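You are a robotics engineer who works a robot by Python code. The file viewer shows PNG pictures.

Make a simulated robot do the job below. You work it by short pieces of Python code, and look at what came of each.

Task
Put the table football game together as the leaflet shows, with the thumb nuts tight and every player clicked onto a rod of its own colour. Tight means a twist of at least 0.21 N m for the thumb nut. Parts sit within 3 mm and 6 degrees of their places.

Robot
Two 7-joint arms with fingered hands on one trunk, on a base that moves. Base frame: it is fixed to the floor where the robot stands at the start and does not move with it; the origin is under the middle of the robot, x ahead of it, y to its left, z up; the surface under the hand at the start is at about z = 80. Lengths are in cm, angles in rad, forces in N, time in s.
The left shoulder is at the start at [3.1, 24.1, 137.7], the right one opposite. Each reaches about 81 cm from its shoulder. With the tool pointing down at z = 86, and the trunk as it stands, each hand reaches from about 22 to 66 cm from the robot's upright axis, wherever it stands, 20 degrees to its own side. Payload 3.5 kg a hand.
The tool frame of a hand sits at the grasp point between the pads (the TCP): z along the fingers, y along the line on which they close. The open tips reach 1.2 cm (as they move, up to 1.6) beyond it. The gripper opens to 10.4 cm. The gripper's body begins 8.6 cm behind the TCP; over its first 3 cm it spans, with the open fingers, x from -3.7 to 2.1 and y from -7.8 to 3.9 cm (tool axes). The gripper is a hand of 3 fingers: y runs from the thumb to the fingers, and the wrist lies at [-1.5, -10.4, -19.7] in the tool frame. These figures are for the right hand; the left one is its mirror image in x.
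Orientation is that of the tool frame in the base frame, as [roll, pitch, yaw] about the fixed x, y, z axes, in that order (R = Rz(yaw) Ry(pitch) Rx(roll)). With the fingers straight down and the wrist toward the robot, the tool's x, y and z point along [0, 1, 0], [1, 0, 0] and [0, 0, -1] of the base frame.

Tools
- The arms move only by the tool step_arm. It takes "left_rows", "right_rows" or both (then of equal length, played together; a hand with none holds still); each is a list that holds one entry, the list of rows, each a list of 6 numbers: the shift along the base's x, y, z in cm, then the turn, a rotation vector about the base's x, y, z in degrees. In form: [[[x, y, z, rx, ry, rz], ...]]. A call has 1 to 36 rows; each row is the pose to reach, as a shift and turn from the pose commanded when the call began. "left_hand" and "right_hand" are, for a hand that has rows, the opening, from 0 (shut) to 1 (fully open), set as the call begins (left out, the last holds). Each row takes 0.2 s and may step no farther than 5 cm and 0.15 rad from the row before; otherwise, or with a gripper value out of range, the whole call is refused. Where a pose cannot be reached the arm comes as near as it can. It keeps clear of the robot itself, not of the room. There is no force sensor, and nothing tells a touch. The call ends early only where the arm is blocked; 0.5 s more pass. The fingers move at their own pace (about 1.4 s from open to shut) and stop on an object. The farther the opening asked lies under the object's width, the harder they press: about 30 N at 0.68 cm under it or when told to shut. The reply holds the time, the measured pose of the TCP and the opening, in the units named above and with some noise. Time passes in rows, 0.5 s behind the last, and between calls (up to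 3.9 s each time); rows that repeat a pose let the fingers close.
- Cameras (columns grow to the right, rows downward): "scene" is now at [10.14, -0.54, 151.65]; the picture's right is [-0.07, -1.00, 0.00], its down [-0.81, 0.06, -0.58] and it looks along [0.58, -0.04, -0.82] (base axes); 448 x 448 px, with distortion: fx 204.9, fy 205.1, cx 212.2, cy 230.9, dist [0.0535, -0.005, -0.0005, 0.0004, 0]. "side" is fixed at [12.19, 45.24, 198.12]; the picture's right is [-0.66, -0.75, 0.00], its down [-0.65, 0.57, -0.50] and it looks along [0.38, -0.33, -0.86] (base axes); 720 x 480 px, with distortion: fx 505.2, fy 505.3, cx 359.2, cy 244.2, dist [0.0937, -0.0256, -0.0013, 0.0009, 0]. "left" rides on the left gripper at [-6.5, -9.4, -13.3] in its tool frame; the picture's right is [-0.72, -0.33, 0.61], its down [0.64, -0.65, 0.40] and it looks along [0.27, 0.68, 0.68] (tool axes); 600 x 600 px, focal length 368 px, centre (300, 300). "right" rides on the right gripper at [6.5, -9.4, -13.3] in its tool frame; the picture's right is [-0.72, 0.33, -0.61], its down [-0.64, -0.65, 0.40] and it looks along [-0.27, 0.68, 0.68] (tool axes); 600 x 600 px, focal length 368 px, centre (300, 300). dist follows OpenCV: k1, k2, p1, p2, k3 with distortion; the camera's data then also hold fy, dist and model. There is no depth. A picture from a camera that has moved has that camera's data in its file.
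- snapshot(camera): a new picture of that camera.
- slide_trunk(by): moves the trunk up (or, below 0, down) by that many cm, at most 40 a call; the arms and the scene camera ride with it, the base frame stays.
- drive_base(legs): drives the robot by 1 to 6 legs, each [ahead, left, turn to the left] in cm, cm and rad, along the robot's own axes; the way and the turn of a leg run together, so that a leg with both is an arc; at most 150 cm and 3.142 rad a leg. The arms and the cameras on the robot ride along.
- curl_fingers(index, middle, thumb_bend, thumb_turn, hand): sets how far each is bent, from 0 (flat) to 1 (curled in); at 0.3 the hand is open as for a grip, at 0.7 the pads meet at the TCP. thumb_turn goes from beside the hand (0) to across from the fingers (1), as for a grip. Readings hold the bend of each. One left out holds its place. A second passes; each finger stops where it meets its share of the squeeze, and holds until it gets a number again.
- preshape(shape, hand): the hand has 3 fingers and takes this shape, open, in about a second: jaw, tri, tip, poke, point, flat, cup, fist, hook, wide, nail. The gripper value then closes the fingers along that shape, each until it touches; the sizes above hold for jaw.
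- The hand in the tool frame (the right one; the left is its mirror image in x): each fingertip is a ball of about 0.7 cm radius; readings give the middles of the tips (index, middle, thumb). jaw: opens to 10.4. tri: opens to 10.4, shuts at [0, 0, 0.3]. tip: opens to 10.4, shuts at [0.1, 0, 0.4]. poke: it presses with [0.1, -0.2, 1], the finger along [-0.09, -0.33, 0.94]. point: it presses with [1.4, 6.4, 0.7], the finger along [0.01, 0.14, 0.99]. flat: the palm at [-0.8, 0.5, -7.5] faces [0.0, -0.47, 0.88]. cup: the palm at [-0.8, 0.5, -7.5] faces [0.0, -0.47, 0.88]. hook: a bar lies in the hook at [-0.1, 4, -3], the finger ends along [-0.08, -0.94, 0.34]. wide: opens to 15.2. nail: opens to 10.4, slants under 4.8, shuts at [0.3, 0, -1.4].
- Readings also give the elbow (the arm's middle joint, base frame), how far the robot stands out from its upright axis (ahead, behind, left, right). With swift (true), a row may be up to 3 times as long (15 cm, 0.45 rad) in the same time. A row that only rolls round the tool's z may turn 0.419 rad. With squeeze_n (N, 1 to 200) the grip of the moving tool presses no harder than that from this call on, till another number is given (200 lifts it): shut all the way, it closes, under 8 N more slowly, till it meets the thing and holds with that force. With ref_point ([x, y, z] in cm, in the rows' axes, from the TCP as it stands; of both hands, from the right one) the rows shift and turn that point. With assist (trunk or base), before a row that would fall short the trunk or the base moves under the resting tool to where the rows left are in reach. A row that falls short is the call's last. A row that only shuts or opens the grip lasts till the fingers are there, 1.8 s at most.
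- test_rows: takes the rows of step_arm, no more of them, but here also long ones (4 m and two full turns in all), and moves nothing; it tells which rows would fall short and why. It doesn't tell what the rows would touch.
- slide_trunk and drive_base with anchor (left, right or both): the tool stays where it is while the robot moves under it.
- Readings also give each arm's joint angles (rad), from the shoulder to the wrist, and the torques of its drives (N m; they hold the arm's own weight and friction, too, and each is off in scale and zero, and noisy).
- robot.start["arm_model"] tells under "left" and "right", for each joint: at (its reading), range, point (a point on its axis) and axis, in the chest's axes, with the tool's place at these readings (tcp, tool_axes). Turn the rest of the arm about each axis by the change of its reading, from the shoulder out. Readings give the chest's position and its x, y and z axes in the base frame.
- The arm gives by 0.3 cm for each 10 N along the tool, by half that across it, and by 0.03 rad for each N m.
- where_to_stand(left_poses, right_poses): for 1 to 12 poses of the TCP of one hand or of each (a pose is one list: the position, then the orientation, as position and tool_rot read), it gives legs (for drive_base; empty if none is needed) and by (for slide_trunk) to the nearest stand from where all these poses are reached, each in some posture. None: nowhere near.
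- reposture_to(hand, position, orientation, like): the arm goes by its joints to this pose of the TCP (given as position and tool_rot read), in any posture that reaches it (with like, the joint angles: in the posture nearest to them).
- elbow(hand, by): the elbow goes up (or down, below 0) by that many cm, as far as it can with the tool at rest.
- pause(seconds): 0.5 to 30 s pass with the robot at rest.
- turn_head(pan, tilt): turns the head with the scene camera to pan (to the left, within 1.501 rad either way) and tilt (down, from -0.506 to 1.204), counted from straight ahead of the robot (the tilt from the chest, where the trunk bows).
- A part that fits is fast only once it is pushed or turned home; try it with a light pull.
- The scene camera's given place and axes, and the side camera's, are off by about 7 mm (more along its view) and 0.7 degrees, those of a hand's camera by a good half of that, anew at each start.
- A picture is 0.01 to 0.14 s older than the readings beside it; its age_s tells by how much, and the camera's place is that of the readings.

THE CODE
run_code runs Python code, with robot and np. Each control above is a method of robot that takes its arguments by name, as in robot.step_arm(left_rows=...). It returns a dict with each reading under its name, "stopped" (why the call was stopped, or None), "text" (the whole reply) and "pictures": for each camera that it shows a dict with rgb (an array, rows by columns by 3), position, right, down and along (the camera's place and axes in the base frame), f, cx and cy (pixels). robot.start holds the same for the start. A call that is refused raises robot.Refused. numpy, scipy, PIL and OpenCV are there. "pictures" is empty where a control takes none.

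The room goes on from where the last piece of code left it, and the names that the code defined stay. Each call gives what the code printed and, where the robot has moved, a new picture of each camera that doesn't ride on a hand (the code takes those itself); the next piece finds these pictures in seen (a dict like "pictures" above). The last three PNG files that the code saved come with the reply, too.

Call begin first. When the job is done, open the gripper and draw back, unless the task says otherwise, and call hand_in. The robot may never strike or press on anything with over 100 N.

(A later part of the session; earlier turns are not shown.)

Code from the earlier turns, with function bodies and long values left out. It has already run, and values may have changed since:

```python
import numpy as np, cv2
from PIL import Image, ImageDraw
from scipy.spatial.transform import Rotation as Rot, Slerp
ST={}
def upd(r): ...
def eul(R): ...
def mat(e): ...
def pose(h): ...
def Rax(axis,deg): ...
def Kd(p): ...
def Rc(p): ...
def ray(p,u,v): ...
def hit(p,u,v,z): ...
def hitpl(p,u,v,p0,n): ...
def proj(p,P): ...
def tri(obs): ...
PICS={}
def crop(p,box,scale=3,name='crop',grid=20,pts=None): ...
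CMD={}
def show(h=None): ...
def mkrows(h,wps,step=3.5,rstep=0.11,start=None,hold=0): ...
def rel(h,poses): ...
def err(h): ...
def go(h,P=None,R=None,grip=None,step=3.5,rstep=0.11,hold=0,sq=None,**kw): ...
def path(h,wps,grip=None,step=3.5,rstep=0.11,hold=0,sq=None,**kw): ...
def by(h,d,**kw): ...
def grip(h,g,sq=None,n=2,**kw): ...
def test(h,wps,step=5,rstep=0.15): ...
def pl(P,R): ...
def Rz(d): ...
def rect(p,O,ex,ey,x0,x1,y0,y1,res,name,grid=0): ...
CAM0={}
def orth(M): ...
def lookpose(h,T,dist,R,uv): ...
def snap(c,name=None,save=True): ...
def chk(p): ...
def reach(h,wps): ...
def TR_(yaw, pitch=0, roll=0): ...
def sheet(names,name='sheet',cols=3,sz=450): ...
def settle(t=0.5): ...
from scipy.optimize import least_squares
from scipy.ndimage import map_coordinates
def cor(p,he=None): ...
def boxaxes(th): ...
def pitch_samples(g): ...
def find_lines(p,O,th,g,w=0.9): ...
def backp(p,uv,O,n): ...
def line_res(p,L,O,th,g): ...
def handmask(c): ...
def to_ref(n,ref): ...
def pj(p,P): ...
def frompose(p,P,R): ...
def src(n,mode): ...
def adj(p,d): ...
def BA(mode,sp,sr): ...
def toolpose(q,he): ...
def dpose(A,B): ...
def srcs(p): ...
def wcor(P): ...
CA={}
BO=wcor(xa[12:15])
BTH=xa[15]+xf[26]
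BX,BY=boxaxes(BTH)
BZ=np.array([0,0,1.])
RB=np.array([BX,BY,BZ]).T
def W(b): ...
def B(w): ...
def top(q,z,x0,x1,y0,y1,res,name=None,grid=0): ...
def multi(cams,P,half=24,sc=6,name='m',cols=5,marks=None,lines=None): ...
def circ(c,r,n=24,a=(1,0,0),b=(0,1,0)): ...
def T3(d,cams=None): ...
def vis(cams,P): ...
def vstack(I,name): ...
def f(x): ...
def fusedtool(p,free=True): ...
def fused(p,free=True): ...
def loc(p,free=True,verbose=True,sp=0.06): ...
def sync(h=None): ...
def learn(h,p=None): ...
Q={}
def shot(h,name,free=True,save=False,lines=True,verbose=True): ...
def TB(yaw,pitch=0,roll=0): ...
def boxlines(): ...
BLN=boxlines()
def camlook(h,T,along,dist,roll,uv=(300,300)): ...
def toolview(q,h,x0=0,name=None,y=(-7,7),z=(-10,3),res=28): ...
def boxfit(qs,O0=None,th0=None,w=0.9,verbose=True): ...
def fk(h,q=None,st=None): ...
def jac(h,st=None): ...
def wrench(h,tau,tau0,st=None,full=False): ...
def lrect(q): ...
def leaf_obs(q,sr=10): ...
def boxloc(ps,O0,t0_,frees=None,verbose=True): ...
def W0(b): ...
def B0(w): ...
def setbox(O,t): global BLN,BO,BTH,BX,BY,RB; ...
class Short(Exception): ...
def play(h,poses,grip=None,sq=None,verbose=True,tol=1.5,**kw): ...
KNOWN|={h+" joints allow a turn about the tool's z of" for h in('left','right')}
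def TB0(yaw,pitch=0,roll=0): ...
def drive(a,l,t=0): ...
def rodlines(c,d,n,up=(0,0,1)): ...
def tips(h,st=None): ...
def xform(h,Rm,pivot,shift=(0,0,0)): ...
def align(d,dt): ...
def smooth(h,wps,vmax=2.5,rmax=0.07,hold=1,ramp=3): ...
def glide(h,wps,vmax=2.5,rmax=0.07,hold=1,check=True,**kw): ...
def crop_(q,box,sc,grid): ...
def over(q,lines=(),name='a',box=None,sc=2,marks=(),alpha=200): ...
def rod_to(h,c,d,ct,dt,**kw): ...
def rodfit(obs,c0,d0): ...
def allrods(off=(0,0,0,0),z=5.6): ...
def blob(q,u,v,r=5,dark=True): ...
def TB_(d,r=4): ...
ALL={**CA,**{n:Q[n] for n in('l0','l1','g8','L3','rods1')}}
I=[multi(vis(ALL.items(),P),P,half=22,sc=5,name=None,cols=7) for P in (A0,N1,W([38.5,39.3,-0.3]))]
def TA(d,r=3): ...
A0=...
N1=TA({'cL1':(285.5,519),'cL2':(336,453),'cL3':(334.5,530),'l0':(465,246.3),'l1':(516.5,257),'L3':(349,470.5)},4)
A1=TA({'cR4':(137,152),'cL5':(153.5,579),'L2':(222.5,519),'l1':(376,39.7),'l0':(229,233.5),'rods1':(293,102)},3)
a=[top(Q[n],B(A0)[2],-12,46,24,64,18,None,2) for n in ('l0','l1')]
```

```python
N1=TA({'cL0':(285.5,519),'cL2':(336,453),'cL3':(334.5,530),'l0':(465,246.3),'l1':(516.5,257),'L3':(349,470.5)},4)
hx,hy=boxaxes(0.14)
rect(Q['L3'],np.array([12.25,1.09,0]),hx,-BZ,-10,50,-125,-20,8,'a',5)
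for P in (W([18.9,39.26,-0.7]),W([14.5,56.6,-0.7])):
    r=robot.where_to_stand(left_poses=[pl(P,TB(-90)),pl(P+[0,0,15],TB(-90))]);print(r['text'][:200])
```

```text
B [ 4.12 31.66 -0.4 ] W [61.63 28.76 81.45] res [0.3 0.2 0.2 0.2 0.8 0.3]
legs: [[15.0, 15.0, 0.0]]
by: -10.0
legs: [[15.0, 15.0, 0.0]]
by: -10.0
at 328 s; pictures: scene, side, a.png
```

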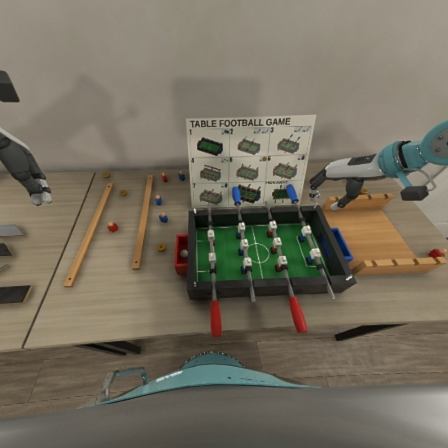

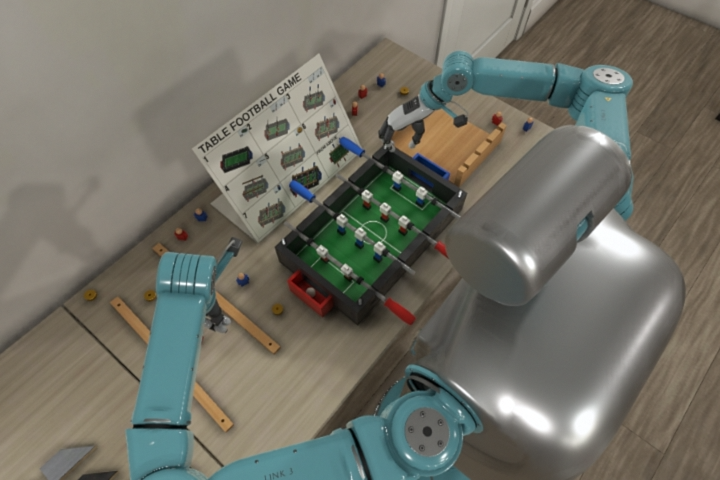

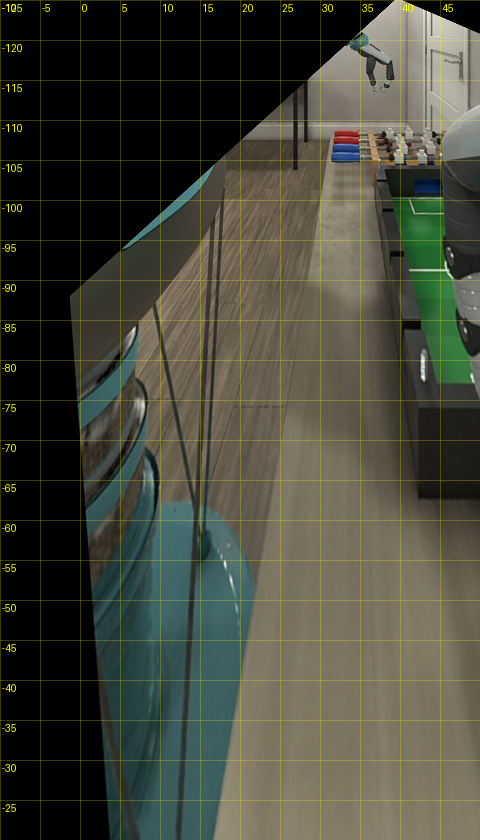

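```python
def baseB():
    x,y,t=ST['robot x, y, heading'];b=B([x,y,0]);return b[0],b[1],np.degrees(t-BTH)
def stand(X,Y,hd):
    """drive to a place given in the box frame (heading in degrees from the box's X): straight leg, then a turn on the spot"""
    x,y,t=ST['robot x, y, heading'];T=W([X,Y,0])[:2]-[x,y]
    a,l=T@[np.cos(t),np.sin(t)],T@[-np.sin(t),np.cos(t)];dt=BTH+np.radians(hd)-t
    legs=[]
    if np.hypot(a,l)>0.5: legs.append([float(a),float(l),0.])
    if abs(dt)>0.01: legs.append([0.,0.,float(dt)])
    if legs:
        r=upd(robot.drive_base(legs=legs)); sync(); print('base',np.round(baseB(),1),r['stopped'],ST['time'],[l for l in r['text'].split('\n') if l.split(':')[0] not in KNOWN])
print('table edge',B(hit(Q['l1'],315,514,80.05)),B(hit(Q['l1'],590,501,80.05)))
stand(-45.2,30,-35)
print(B(ST['left_position']),B(ST['right_position']))
ZTB=-1.8
RAIL={'A':(W([-0.88,39.04,-0.72]),W([38.7,39.48,-0.72])),'B':(W([-5.25,57.6,-0.72]),W([34.35,55.65,-0.72]))}
for k,(a,b) in RAIL.items():
    P=(a+b)/2;P[2]=BO[2]+ZTB+1.15;yaw=np.degrees(np.arctan2(*((b-a)@RB)[1::-1]))
    print(k,B(P),yaw,test('left',[(P+[0,0,14],TB(-90+yaw)),(P,TB(-90+yaw))]))
```

```text
table edge [-22.282  63.53   -1.806] [-22.028  32.02   -1.806]
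base [-44.9  30.4 -35.7] None 330.8 []
[ 5.863 28.835 30.364] [-24.372 -23.107  19.964]
A [18.91 39.26 -0.65] 0.6369152238398467 every row is in reach
left fingertips at the last pose, as now bent (base frame): [[74.6, 38.7, 81.3], [76.1, 38.8, 81.4], [75.5, 37.3, 81.5]]
B [14.55  56.625 -0.65 ] -2.8191059488733003 every row is in reach
left fingertips at the last pose, as now bent (base frame): [[68.0, 55.3, 81.3], [69.5, 55.4, 81.4], [68.9, 53.9, 81.5]]
at 331 s; pictures: scene, side
```

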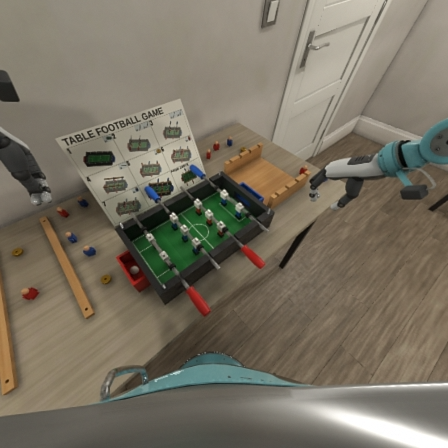

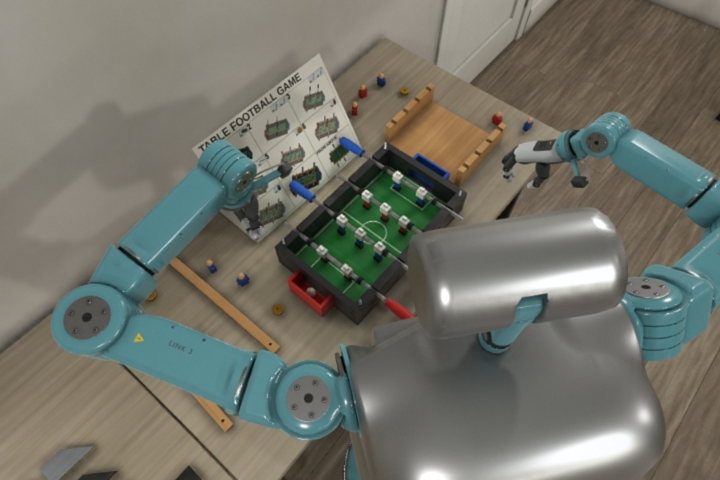

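```python
def raillines(c,d,up=(0,0,1)):
    """c: middle of the top face, d: along"""
    d=np.array(d)/np.linalg.norm(d);s=np.cross(up,d);s/=np.linalg.norm(s);u=np.cross(d,s)
    L=[np.array([c+d*a*21.92+s*b*1.07 for a,b in [(1,1),(1,-1),(-1,-1),(-1,1),(1,1)]])]
    for a in (1,-1):
        L.append(circ(c+d*a*19.75,0.375,16,d,s))
        for b in (1,-1): L.append(np.array([c+d*a*21.92+s*b*1.07,c+d*a*21.92+s*b*1.07-u*1.05]))
    return L
a,b=RAIL['A'];cA=(a+b)/2;dA=(b-a)/np.linalg.norm(b-a);yaw=np.degrees(np.arctan2(*(dA@RB)[1::-1]))
P=cA.copy();P[2]=BO[2]+ZTB+1.2;R=TB(-90+yaw)
glide('left',[(P+[0,0,20],R)],vmax=4,rmax=0.12)
upd(robot.preshape(shape='tri',hand='left'))
glide('left',[(P+[0,0,6],R)],vmax=3,grip=0.33); q=shot('left','g1')
glide('left',[(P,R)],vmax=1.5); q=shot('left','g2')
over(q,raillines(cA,dA),marks=tips('left'));print(B(tips('left')))
```

```text
left B [18.82 39.12 19.5 ] err [-0.09 -0.14  0.1 ] [-0.1 -0.1  0. ] w 0.02 q [ 1.4   1.34 -1.48  1.41  2.11 -1.03 -1.08] t 334.1
left B [19.02 39.33  5.3 ] err [ 0.11  0.07 -0.1 ] [-0.1 -0.1  0.1] w 3.25 q [ 1.12  1.16 -1.54  1.15  2.32 -0.81 -1.42] t 337.2
loc: no lines
left B [18.89 39.08 -0.48] err [-0.02 -0.18  0.12] [-0.3  0.1  0.1] w 3.28 q [ 1.    1.02 -1.52  0.93  2.44 -0.79 -1.6 ] t 338.7
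loc: no lines
[[18.08  36.642 -0.934]
 [19.77  36.683 -0.905]
 [18.818 41.602 -0.787]]
at 339 s; pictures: scene, side, a.png
```

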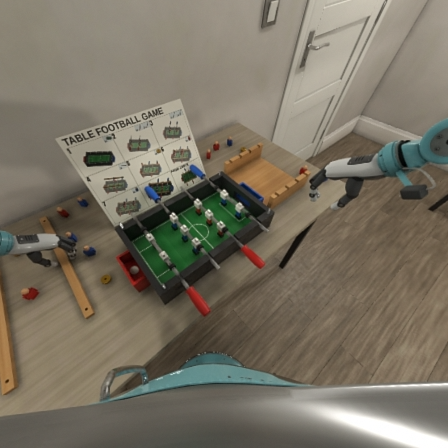

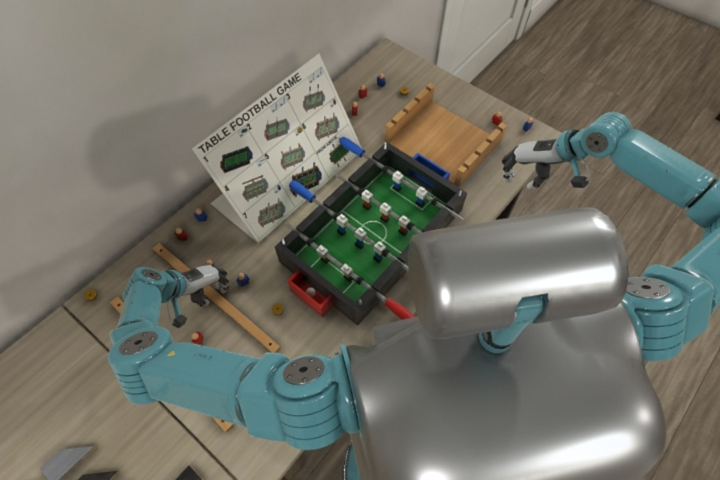

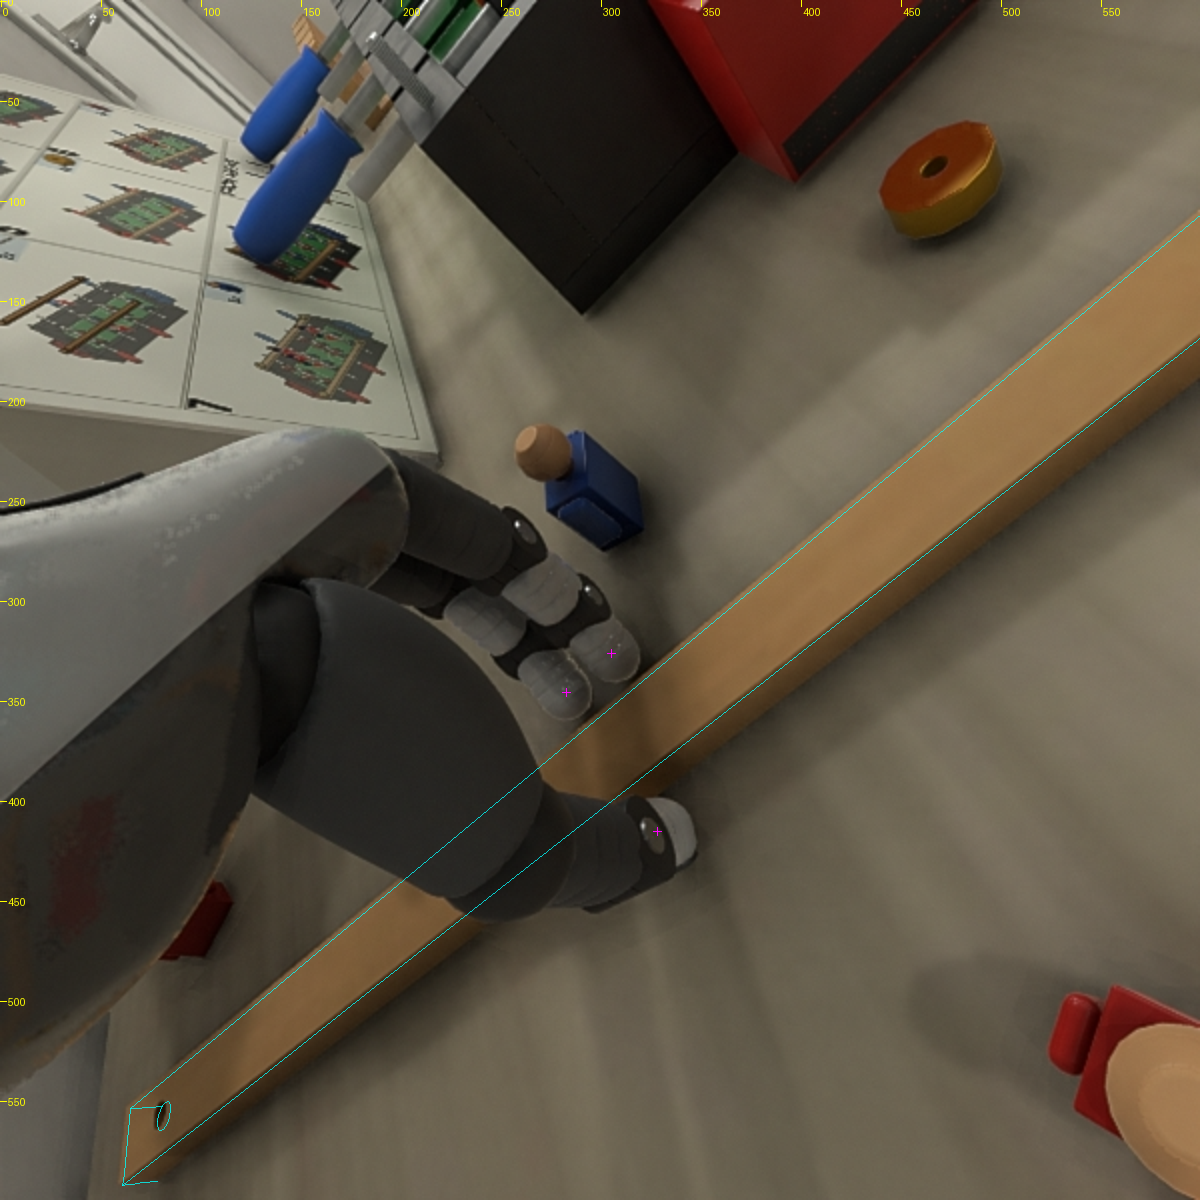

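```python
t0=ST['left_joint torques']
by('left',np.array([0,0,-0.2])+0.08*BY,hold=1);print(wrench('left',ST['left_joint torques'],t0))
grip('left',0.135,sq=18,n=3);print(ST['left_fingertips'],B(tips('left')))
q=shot('left','g2',free=False)
by('left',[0,0,3],step=0.6,hold=3);print(ST['left_fingertips'])
q=shot('left','g3');over(q,raillines(cA+[0,0,3],dA),marks=tips('left'));
```

```text
left B [18.96 39.12 -0.7 ] err [ 0.06 -0.18  0.08] [-0.2 -0.1  0.1] w 3.26 q [ 1.    1.02 -1.52  0.92  2.44 -0.79 -1.6 ] t 339.3
[-0.313  0.183 -2.064]
left B [18.89 39.28 -0.69] err [-0.01 -0.02  0.09] [ 0.  -0.1  0.1] w 1.96 q [ 1.    1.02 -1.52  0.92  2.44 -0.79 -1.6 ] t 340.4
[[-0.87, 1.43, 0.35], [0.93, 1.49, 0.32], [0.06, -1.68, 0.19]] [[18.034 37.835 -1.036]
 [19.835 37.798 -1.004]
 [18.925 40.957 -0.877]]
loc: no lines
left B [18.99 39.28  2.27] err [ 0.1  -0.01  0.05] [-0.1 -0.1  0.1] w 1.84 q [ 1.05  1.09 -1.53  1.04  2.38 -0.79 -1.51] t 342.2
[[-0.87, 1.43, 0.35], [0.93, 1.49, 0.32], [0.06, -1.68, 0.19]]
loc: no lines
at 342 s; pictures: scene, side, a.png
```

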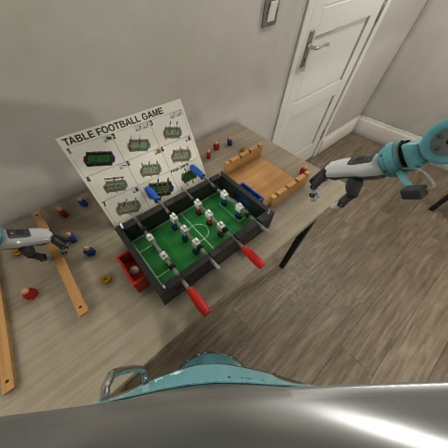

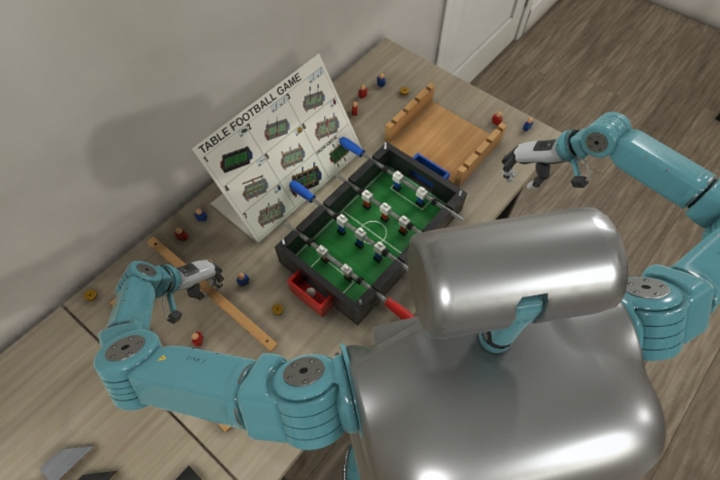

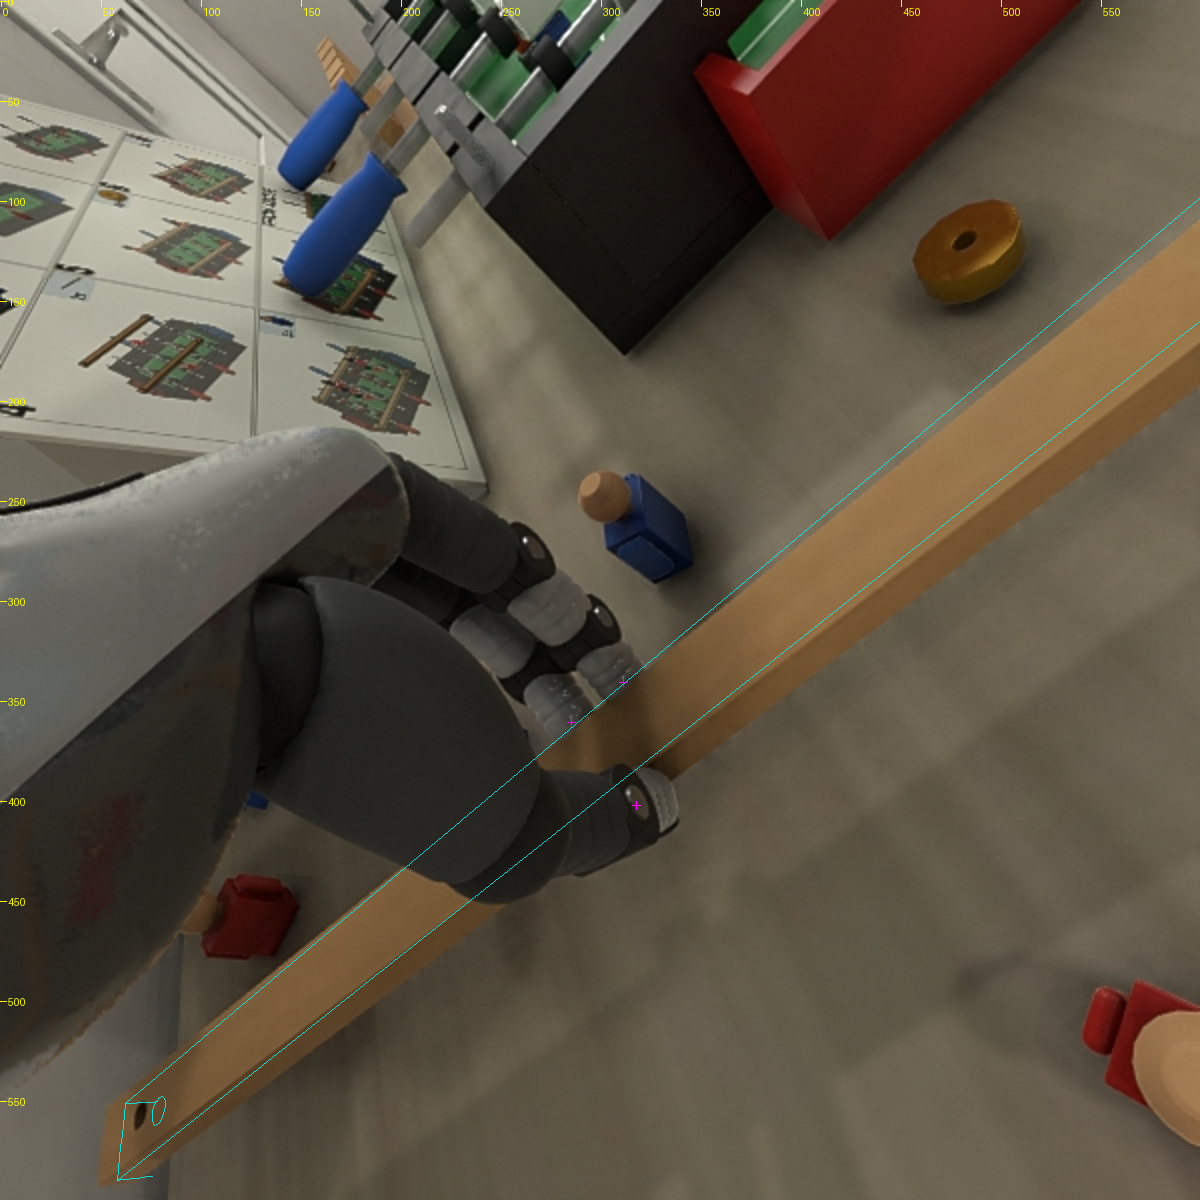

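```python
P0,R0=pose('left');RAILH=(R0.T@(cA+[0,0,3]-P0),R0.T@dA)
glide('left',[(W([17,39.3,17]),TB(-89.4)),(W([10,36,18]),TB(-89.4)),(W([3,26,18]),TB(0))],vmax=2.2,rmax=0.06)
q=shot('left','g4',save=True)
def stand(X,Y,hd,anchor=None,turn_first=False):
    x,y,t=ST['robot x, y, heading'];T=W([X,Y,0])[:2]-[x,y];dt=BTH+np.radians(hd)-t
    t1=t+dt if turn_first else t
    a,l=T@[np.cos(t1),np.sin(t1)],T@[-np.sin(t1),np.cos(t1)]
    legs=[]
    if np.hypot(a,l)>0.5: legs.append([float(a),float(l),0.])
    if abs(dt)>0.01: legs.insert(0 if turn_first else len(legs),[0.,0.,float(dt)])
    if legs:
        r=upd(robot.drive_base(legs=legs,**({'anchor':anchor} if anchor else {}))); sync(); print('base',np.round(baseB(),1),r['stopped'],ST['time'],[l for l in r['text'].split('\n') if l.split(':')[0] not in KNOWN],'L',B(ST['left_position']).round(1),'R',B(ST['right_position']).round(1))
stand(-45.2,12,-35.7,anchor='left')
```

```text
left B [ 2.99 25.97 18.09] err [-0.01 -0.03  0.09] [-0.1 -0.3  0.1] w 1.73 q [ 1.37  0.93 -1.57  2.31  0.7  -1.79  1.96] t 352.0
loc: n 23 med 0.04 shift [-0.01  0.07  0.  ] [ 1.3  0.1 -1.2]
base [-45.1  22.1 -35.3] None 354.2 ['cut short: leg 1'] L [ 3.  25.7 18.1] R [-24.6 -31.6  20. ]
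at 354 s; pictures: scene, side, g4.png
```

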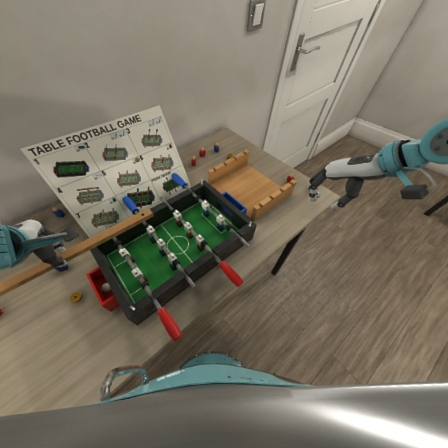

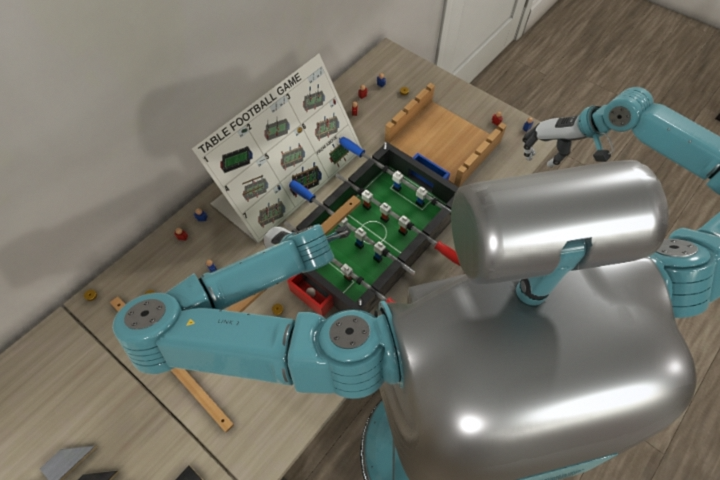

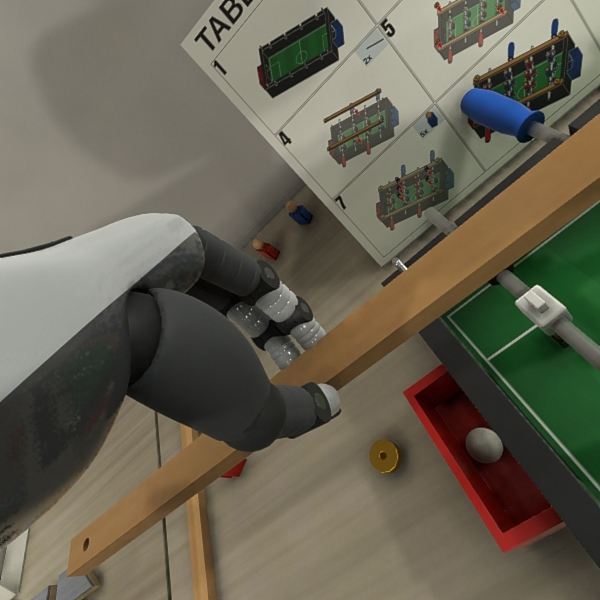

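```python
by('right',-8*BX-3*BY+[0,0,4])
stand(-45.2,22,0,anchor='left',turn_first=True)
stand(-45.2,0,0,anchor='left')
q=shot('left','g4',save=True)
```

```text
right B [-32.53 -34.6   24.06] err [ 0.03 -0.01  0.06] [-0.1 -0.1  0.2] w 3.34 q [ 0.96  1.5  -0.92  1.86  1.82 -0.98 -0.52] t 355.3
base [-45.2  21.8   0.2] None 361.0 [] L [ 3. 26. 18.] R [ -2.1 -16.7  24. ]
base [-44.8   0.1   0.4] None 366.0 [] L [ 3.1 26.2 18.1] R [ -2.1 -38.2  24. ]
loc: n 16 med 0.02 shift [-0.07  0.04 -0.02] [0.7 1.5 0. ]
at 366 s; pictures: scene, side, g4.png
```

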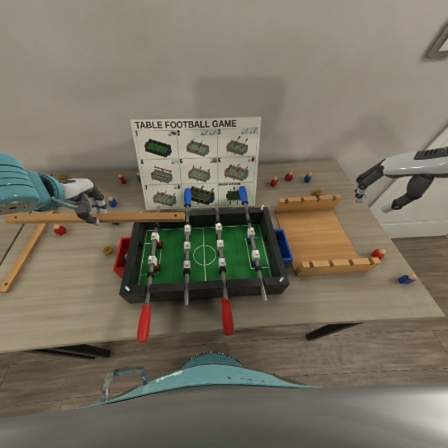

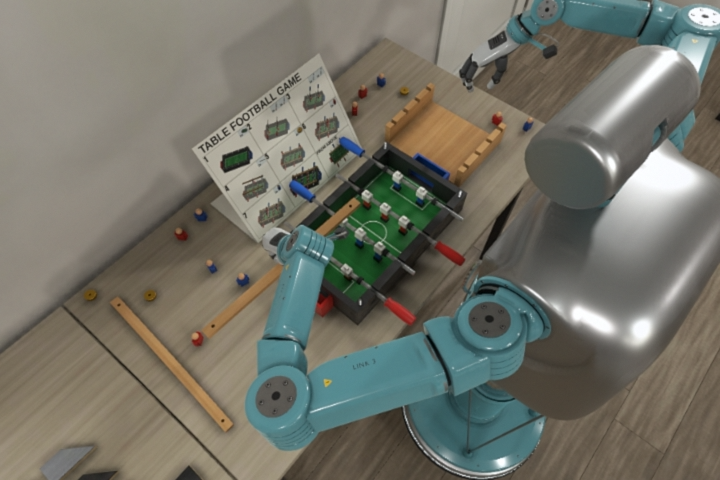

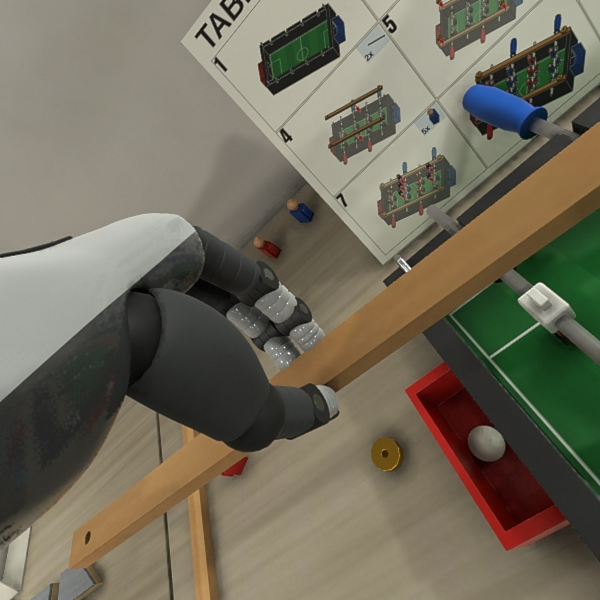

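```python
glide('left',[(W([12.38,0,17]),TB(0)),(W([12.38,0,13]),TB(0))],vmax=2.2,hold=2)
def campose(h,C,R): return np.array(C)-R@CAM0[h][0],R
def pix(h,P,R,T):
    t,C=CAM0[h];v=C@(R.T@(np.array(T)-P)-t);return 300+368*v[:2]/v[2]
T=W([12.38,-19.73,9.5])
for yaw,pit,rol in [(45,-25,0),(65,-25,0),(25,-25,0),(45,-20,-10),(45,-35,0),(65,-35,0),(90,-30,0)]:
    P,R=campose('right',T+[0,0,21],TB(yaw,pit,rol));print(yaw,pit,rol,B(P).round(1),pix('right',P,R,T).round(),pix('right',P,R,W([0,-10,0])).round(),reach('right',[(P,R)]))
```

```text
left B [12.31 -0.16 12.98] err [-0.07 -0.16 -0.02] [-0.1 -0.1 -0. ] w 1.73 q [ 1.35  0.14 -1.58  1.3   0.67 -1.23  1.32] t 371.2
45 -25 0 [ 19.  -22.3  14.5] [130. 337.] [-105.  206.] False
65 -25 0 [ 19.5 -19.9  14.5] [130. 337.] [-26. 154.] False
25 -25 0 [ 17.8 -24.4  14.5] [130. 337.] [-160.  287.] True
45 -20 -10 [ 21.9 -22.5  16. ] [ 42. 321.] [-267.  134.] False
45 -35 0 [ 17.  -24.3  14.2] [178. 283.] [-33. 151.] False
65 -35 0 [ 18.3 -22.4  14.2] [178. 283.] [33. 99.] False
90 -30 0 [ 18.9 -18.2  14.3] [154. 309.] [107. 104.] False
at 371 s; pictures: scene, side
```

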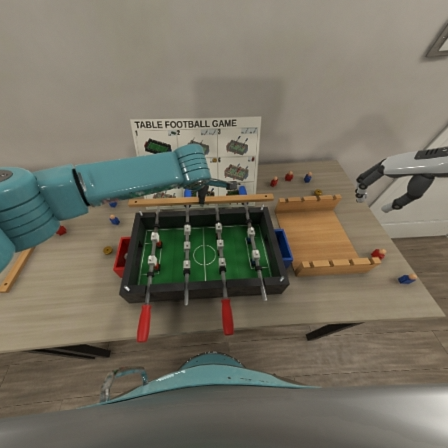

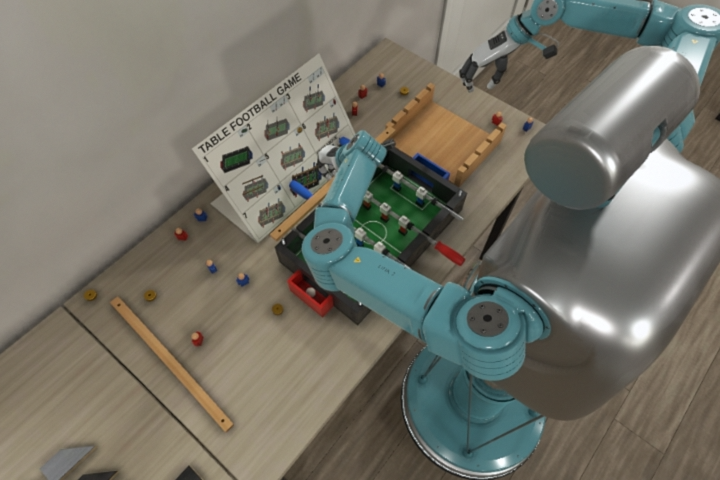

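```python
for C,yaw,pit,rol in [([8,-22,30],25,-20,0),([8,-22,30],40,-20,0),([7,-20,30],40,-25,10),([7,-24,30],55,-15,10),([9,-20,30],25,-25,10),([6,-22,29],55,-20,0),([9,-21,30],35,-20,20)]:
    P,R=campose('right',W(C),TB(yaw,pit,rol));print(C,yaw,pit,rol,B(P).round(1),pix('right',P,R,T).round(),pix('right',P,R,W([5,-14,0])).round(),pix('right',P,R,W([12.4,-5,10])).round(),reach('right',[(P,R)]))
def box_edges(size,q,R,c,step=1.0,margin=0.3):
    """visible edge samples (object frame) of a box with half sizes 'size' centred at c"""
    out=[];eye=R.T@(q['position']-c);size=np.array(size)
    for ax in range(3):
        o=[i for i in range(3) if i!=ax]
        for s0 in (1,-1):
            for s1 in (1,-1):
                v0=eye[o[0]]*s0>size[o[0]];v1=eye[o[1]]*s1>size[o[1]]
                if not(v0 or v1): continue
                n=max(2,int(2*size[ax]/step));
                for t in np.linspace(-size[ax]+margin,size[ax]-margin,n if size[ax]>3 else 4):
                    p=np.zeros(3);p[ax]=t;p[o[0]]=s0*size[o[0]];p[o[1]]=s1*size[o[1]];d=np.zeros(3);d[ax]=1
                    out.append(np.r_[p,d,float(v0 and v1)])
    return np.array(out)
def woodness(im):
    im=im.astype(float);return (im[...,0]-im[...,2])/(im.sum(-1)+30)
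def edge_search(q,E,R,c,w,inside=None):
    """returns samples with measured edge pixel and normal"""
    im=cv2.GaussianBlur(q['rgb'].astype('f4'),(0,0),0.7);hm=handmask(q['cam']) if q.get('cam') in('left','right') else None
    P=c+E[:,:3]@R.T;ok=(P-q['position'])@q['along']>3;E=E[ok];P=P[ok]
    if not len(E): return np.zeros((0,7))
    uv=proj(q,P);t=proj(q,P+0.1*E[:,3:6]@R.T)-uv;t/=np.linalg.norm(t,axis=1)[:,None];n=np.c_[-t[:,1],t[:,0]]
    s=np.arange(-w-1,w+1.01,0.25);out=[]
    for i in range(len(E)):
        if uv[i].min()<w+3 or uv[i].max()>596-w or (hm is not None and not hm[int(uv[i,1]),int(uv[i,0])]): continue
        pr=0
        for k in (-1.5,0,1.5):
            xy=uv[i]+k*t[i]+np.outer(s,n[i]);pr=pr+np.stack([map_coordinates(im[...,j],[xy[:,1],xy[:,0]],order=1) for j in range(3)],1)/3
        g=np.linalg.norm(pr[4:]-pr[:-4],axis=1);ss=s[2:-2];g2=g*np.exp(-0.5*(ss/(w*0.9))**2);j=g2.argmax()
        if j<2 or j>len(g)-3 or g[j]<5: continue
        if inside is not None and not inside(pr[max(j-6,0)],pr[min(j+10,len(pr)-1)],E[i,6]): continue
        lo=max(j-4,0);gg=np.clip(g[lo:j+5]-0.6*g[j],0,None);off=(gg*ss[lo:j+5]).sum()/gg.sum()
        out.append(np.r_[E[i,:3],uv[i]+off*n[i],n[i]])
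    return np.array(out).reshape(-1,7)
def iswood(p): return p[0]>1.12*p[1] and p[1]>1.25*p[2] and p[0]<1.75*p[1] and p[0]>35
RSZ=np.array([21.92,1.07,0.525])
def railfit(qs,R,c,holes=(),ws=(10,5,3,2),freesize=False,verbose=True):
    """rail frame: x along, z up, origin at the middle of the body; holes: (q,sign,u,v)"""
    sz=RSZ.copy()
    for w in ws:
        M=[edge_search(q,box_edges(sz,q,R,c),R,c,w,lambda a,b,cr:(iswood(a) and iswood(b)) if cr else (iswood(a)!=iswood(b))) for q in qs]
        def f(x):
            Rn=R@Rot.from_rotvec(x[:3]).as_matrix();cn=c+x[3:6];sc_=1+x[6:9]/sz if freesize else 1
            out=[((proj(q,cn+(m[:,:3]*sc_)@Rn.T)-m[:,3:5])*m[:,5:7]).sum(1) for q,m in zip(qs,M) if len(m)]
            out+=[3*(proj(q,cn+Rn@[sg*HOLE,0,sz[2]])[0]-[u,v]) for q,sg,u,v in holes]
            return np.concatenate(out+[x[:3]*[3,1,1],x[3:6]*0.1,x[6:]])
        s=least_squares(f,np.zeros(9 if freesize else 6),loss='cauchy',f_scale=max(0.5,w/4),x_scale='jac')
        R=R@Rot.from_rotvec(s.x[:3]).as_matrix();c=c+s.x[3:6]
        if freesize: sz=sz+s.x[6:9]
    if verbose:
        print('rail n',[len(m) for m in M],'med',np.median(abs(s.fun)).round(2),'holes(top)',B(c+R@[HOLE,0,sz[2]]).round(2),B(c+R@[-HOLE,0,sz[2]]).round(2),'roll',np.degrees(np.arcsin(R[2,1])).round(1),'size',sz.round(2))
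    return R,c
HOLE=19.76
def railL(R,c): return raillines(c+R[:,2]*RSZ[2],R[:,0],R[:,2])
def frame(d,up=(0,0,1)):
    d=np.array(d)/np.linalg.norm(d);s=np.cross(up,d);s/=np.linalg.norm(s);return np.array([d,s,np.cross(d,s)]).T
railfit([CA[n] for n in('cL1','cL2','cL4','cL5','L1','L2','cR6','cR5')]+[Q['l0'],Q['l1'],Q['g8'],Q['L3']],frame(dA),cA-[0,0,.525],ws=(4,3,2,2),freesize=True);
```

```text
[8, -22, 30] 25 -20 0 [ 14.6 -26.1  14.3] [168. 288.] [ -1. 281.] [33. 21.] True
[8, -22, 30] 40 -20 0 [ 15.5 -24.2  14.3] [185. 305.] [ 33. 262.] [134.  47.] True
[7, -20, 30] 40 -25 10 [ 11.6 -21.5  13.1] [278. 338.] [135. 305.] [206. 100.] True
[7, -24, 30] 55 -15 10 [ 13.4 -21.9  13.8] [243. 347.] [114. 303.] [232. 134.] True
[9, -20, 30] 25 -25 10 [ 13.  -22.6  13.1] [236. 334.] [ 90. 334.] [ 94. 103.] True
[6, -22, 29] 55 -20 0 [ 13.8 -22.2  13.3] [239. 326.] [100. 252.] [251.  86.] True
[9, -21, 30] 35 -20 20 [ 13.  -20.1  13. ] [267. 382.] [131. 378.] [157. 168.] True
rail n [24, 60, 35, 18, 39, 27, 108, 99, 49, 26, 58, 45] med 0.16 holes(top) [38.67 39.47 -0.63] [-0.85 39.   -0.6 ] roll 0.6 size [21.98  1.09  0.59]
at 371 s; pictures: scene, side
```

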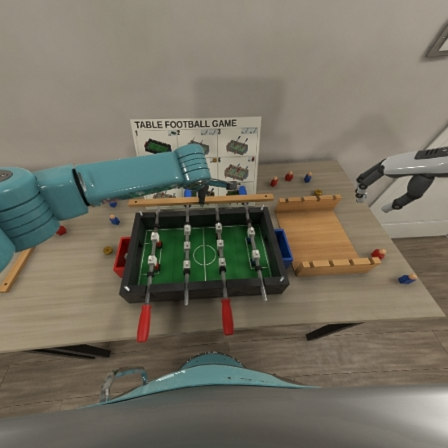

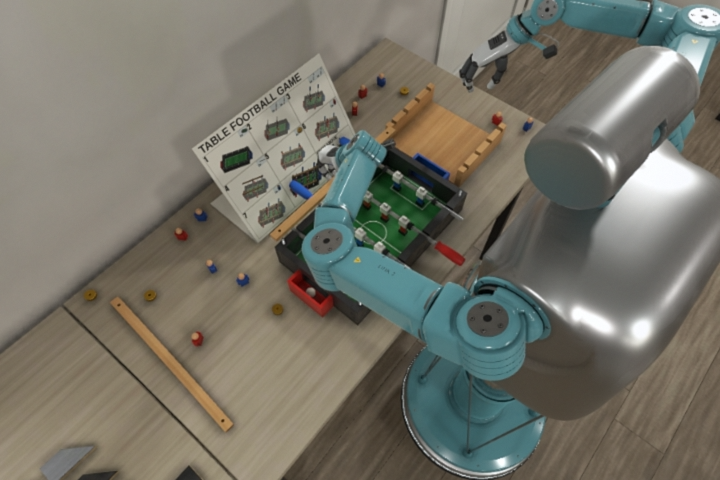

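```python
RSZ=np.array([21.98,1.09,0.59])
def railL(R,c):
    L=[np.array([c+R@(RSZ*[a,b,1]) for a,b in [(1,1),(1,-1),(-1,-1),(-1,1),(1,1)]])]
    for a in (1,-1):
        L.append(circ(c+R@[a*HOLE,0,RSZ[2]],0.375,16,R[:,0],R[:,1]))
    return L
glide('left',[(W([12.38,0,12]),TB(0))],vmax=1)
P,R=campose('right',W([8,-22,32.5]),TB(40,-20,0))
glide('right',[(P+[0,0,5]-5*BY,R),(P,R)],vmax=3.5,rmax=0.1,grip=0.1,hold=2)
q=shot('right','r');ql=shot('left','l')
P0,R0=CMD['left'];Rr=frame(R0@RAILH[1]);cr=P0+R0@RAILH[0]-[0,0,0.5]
Rr,cr=railfit([q,ql],Rr,cr,ws=(20,12,6,3,2))
over(q,railL(Rr,cr)+BLN,alpha=120);over(ql,railL(Rr,cr)+BLN,name='b',alpha=120);
```

```text
left B [12.21 -0.05 11.96] err [-0.17 -0.05 -0.04] [-0.1 -0.1 -0. ] w 1.75 q [ 1.34  0.14 -1.59  1.28  0.65 -1.22  1.33] t 372.1
right B [ 15.51 -24.42  16.6 ] err [ 0.05 -0.19 -0.18] [ 0.2 -0.2  0.1] w 0.95 q [ 1.35  0.46 -1.14  0.88  1.28 -1.33 -0.35] t 375.7
loc: n 25 med 0.04 shift [-0.02  0.02 -0.  ] [ 0.1  0.3 -0.5]
loc: n 41 med 0.04 shift [-0.01  0.03  0.02] [ 0.1  0.1 -0.1]
rail n [64, 83] med 0.1 holes(top) [13.12 19.79 11.24] [ 11.21 -19.65  12.84] roll 1.0 size [21.98  1.09  0.59]
at 376 s; pictures: scene, side, a.png, b.png
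```

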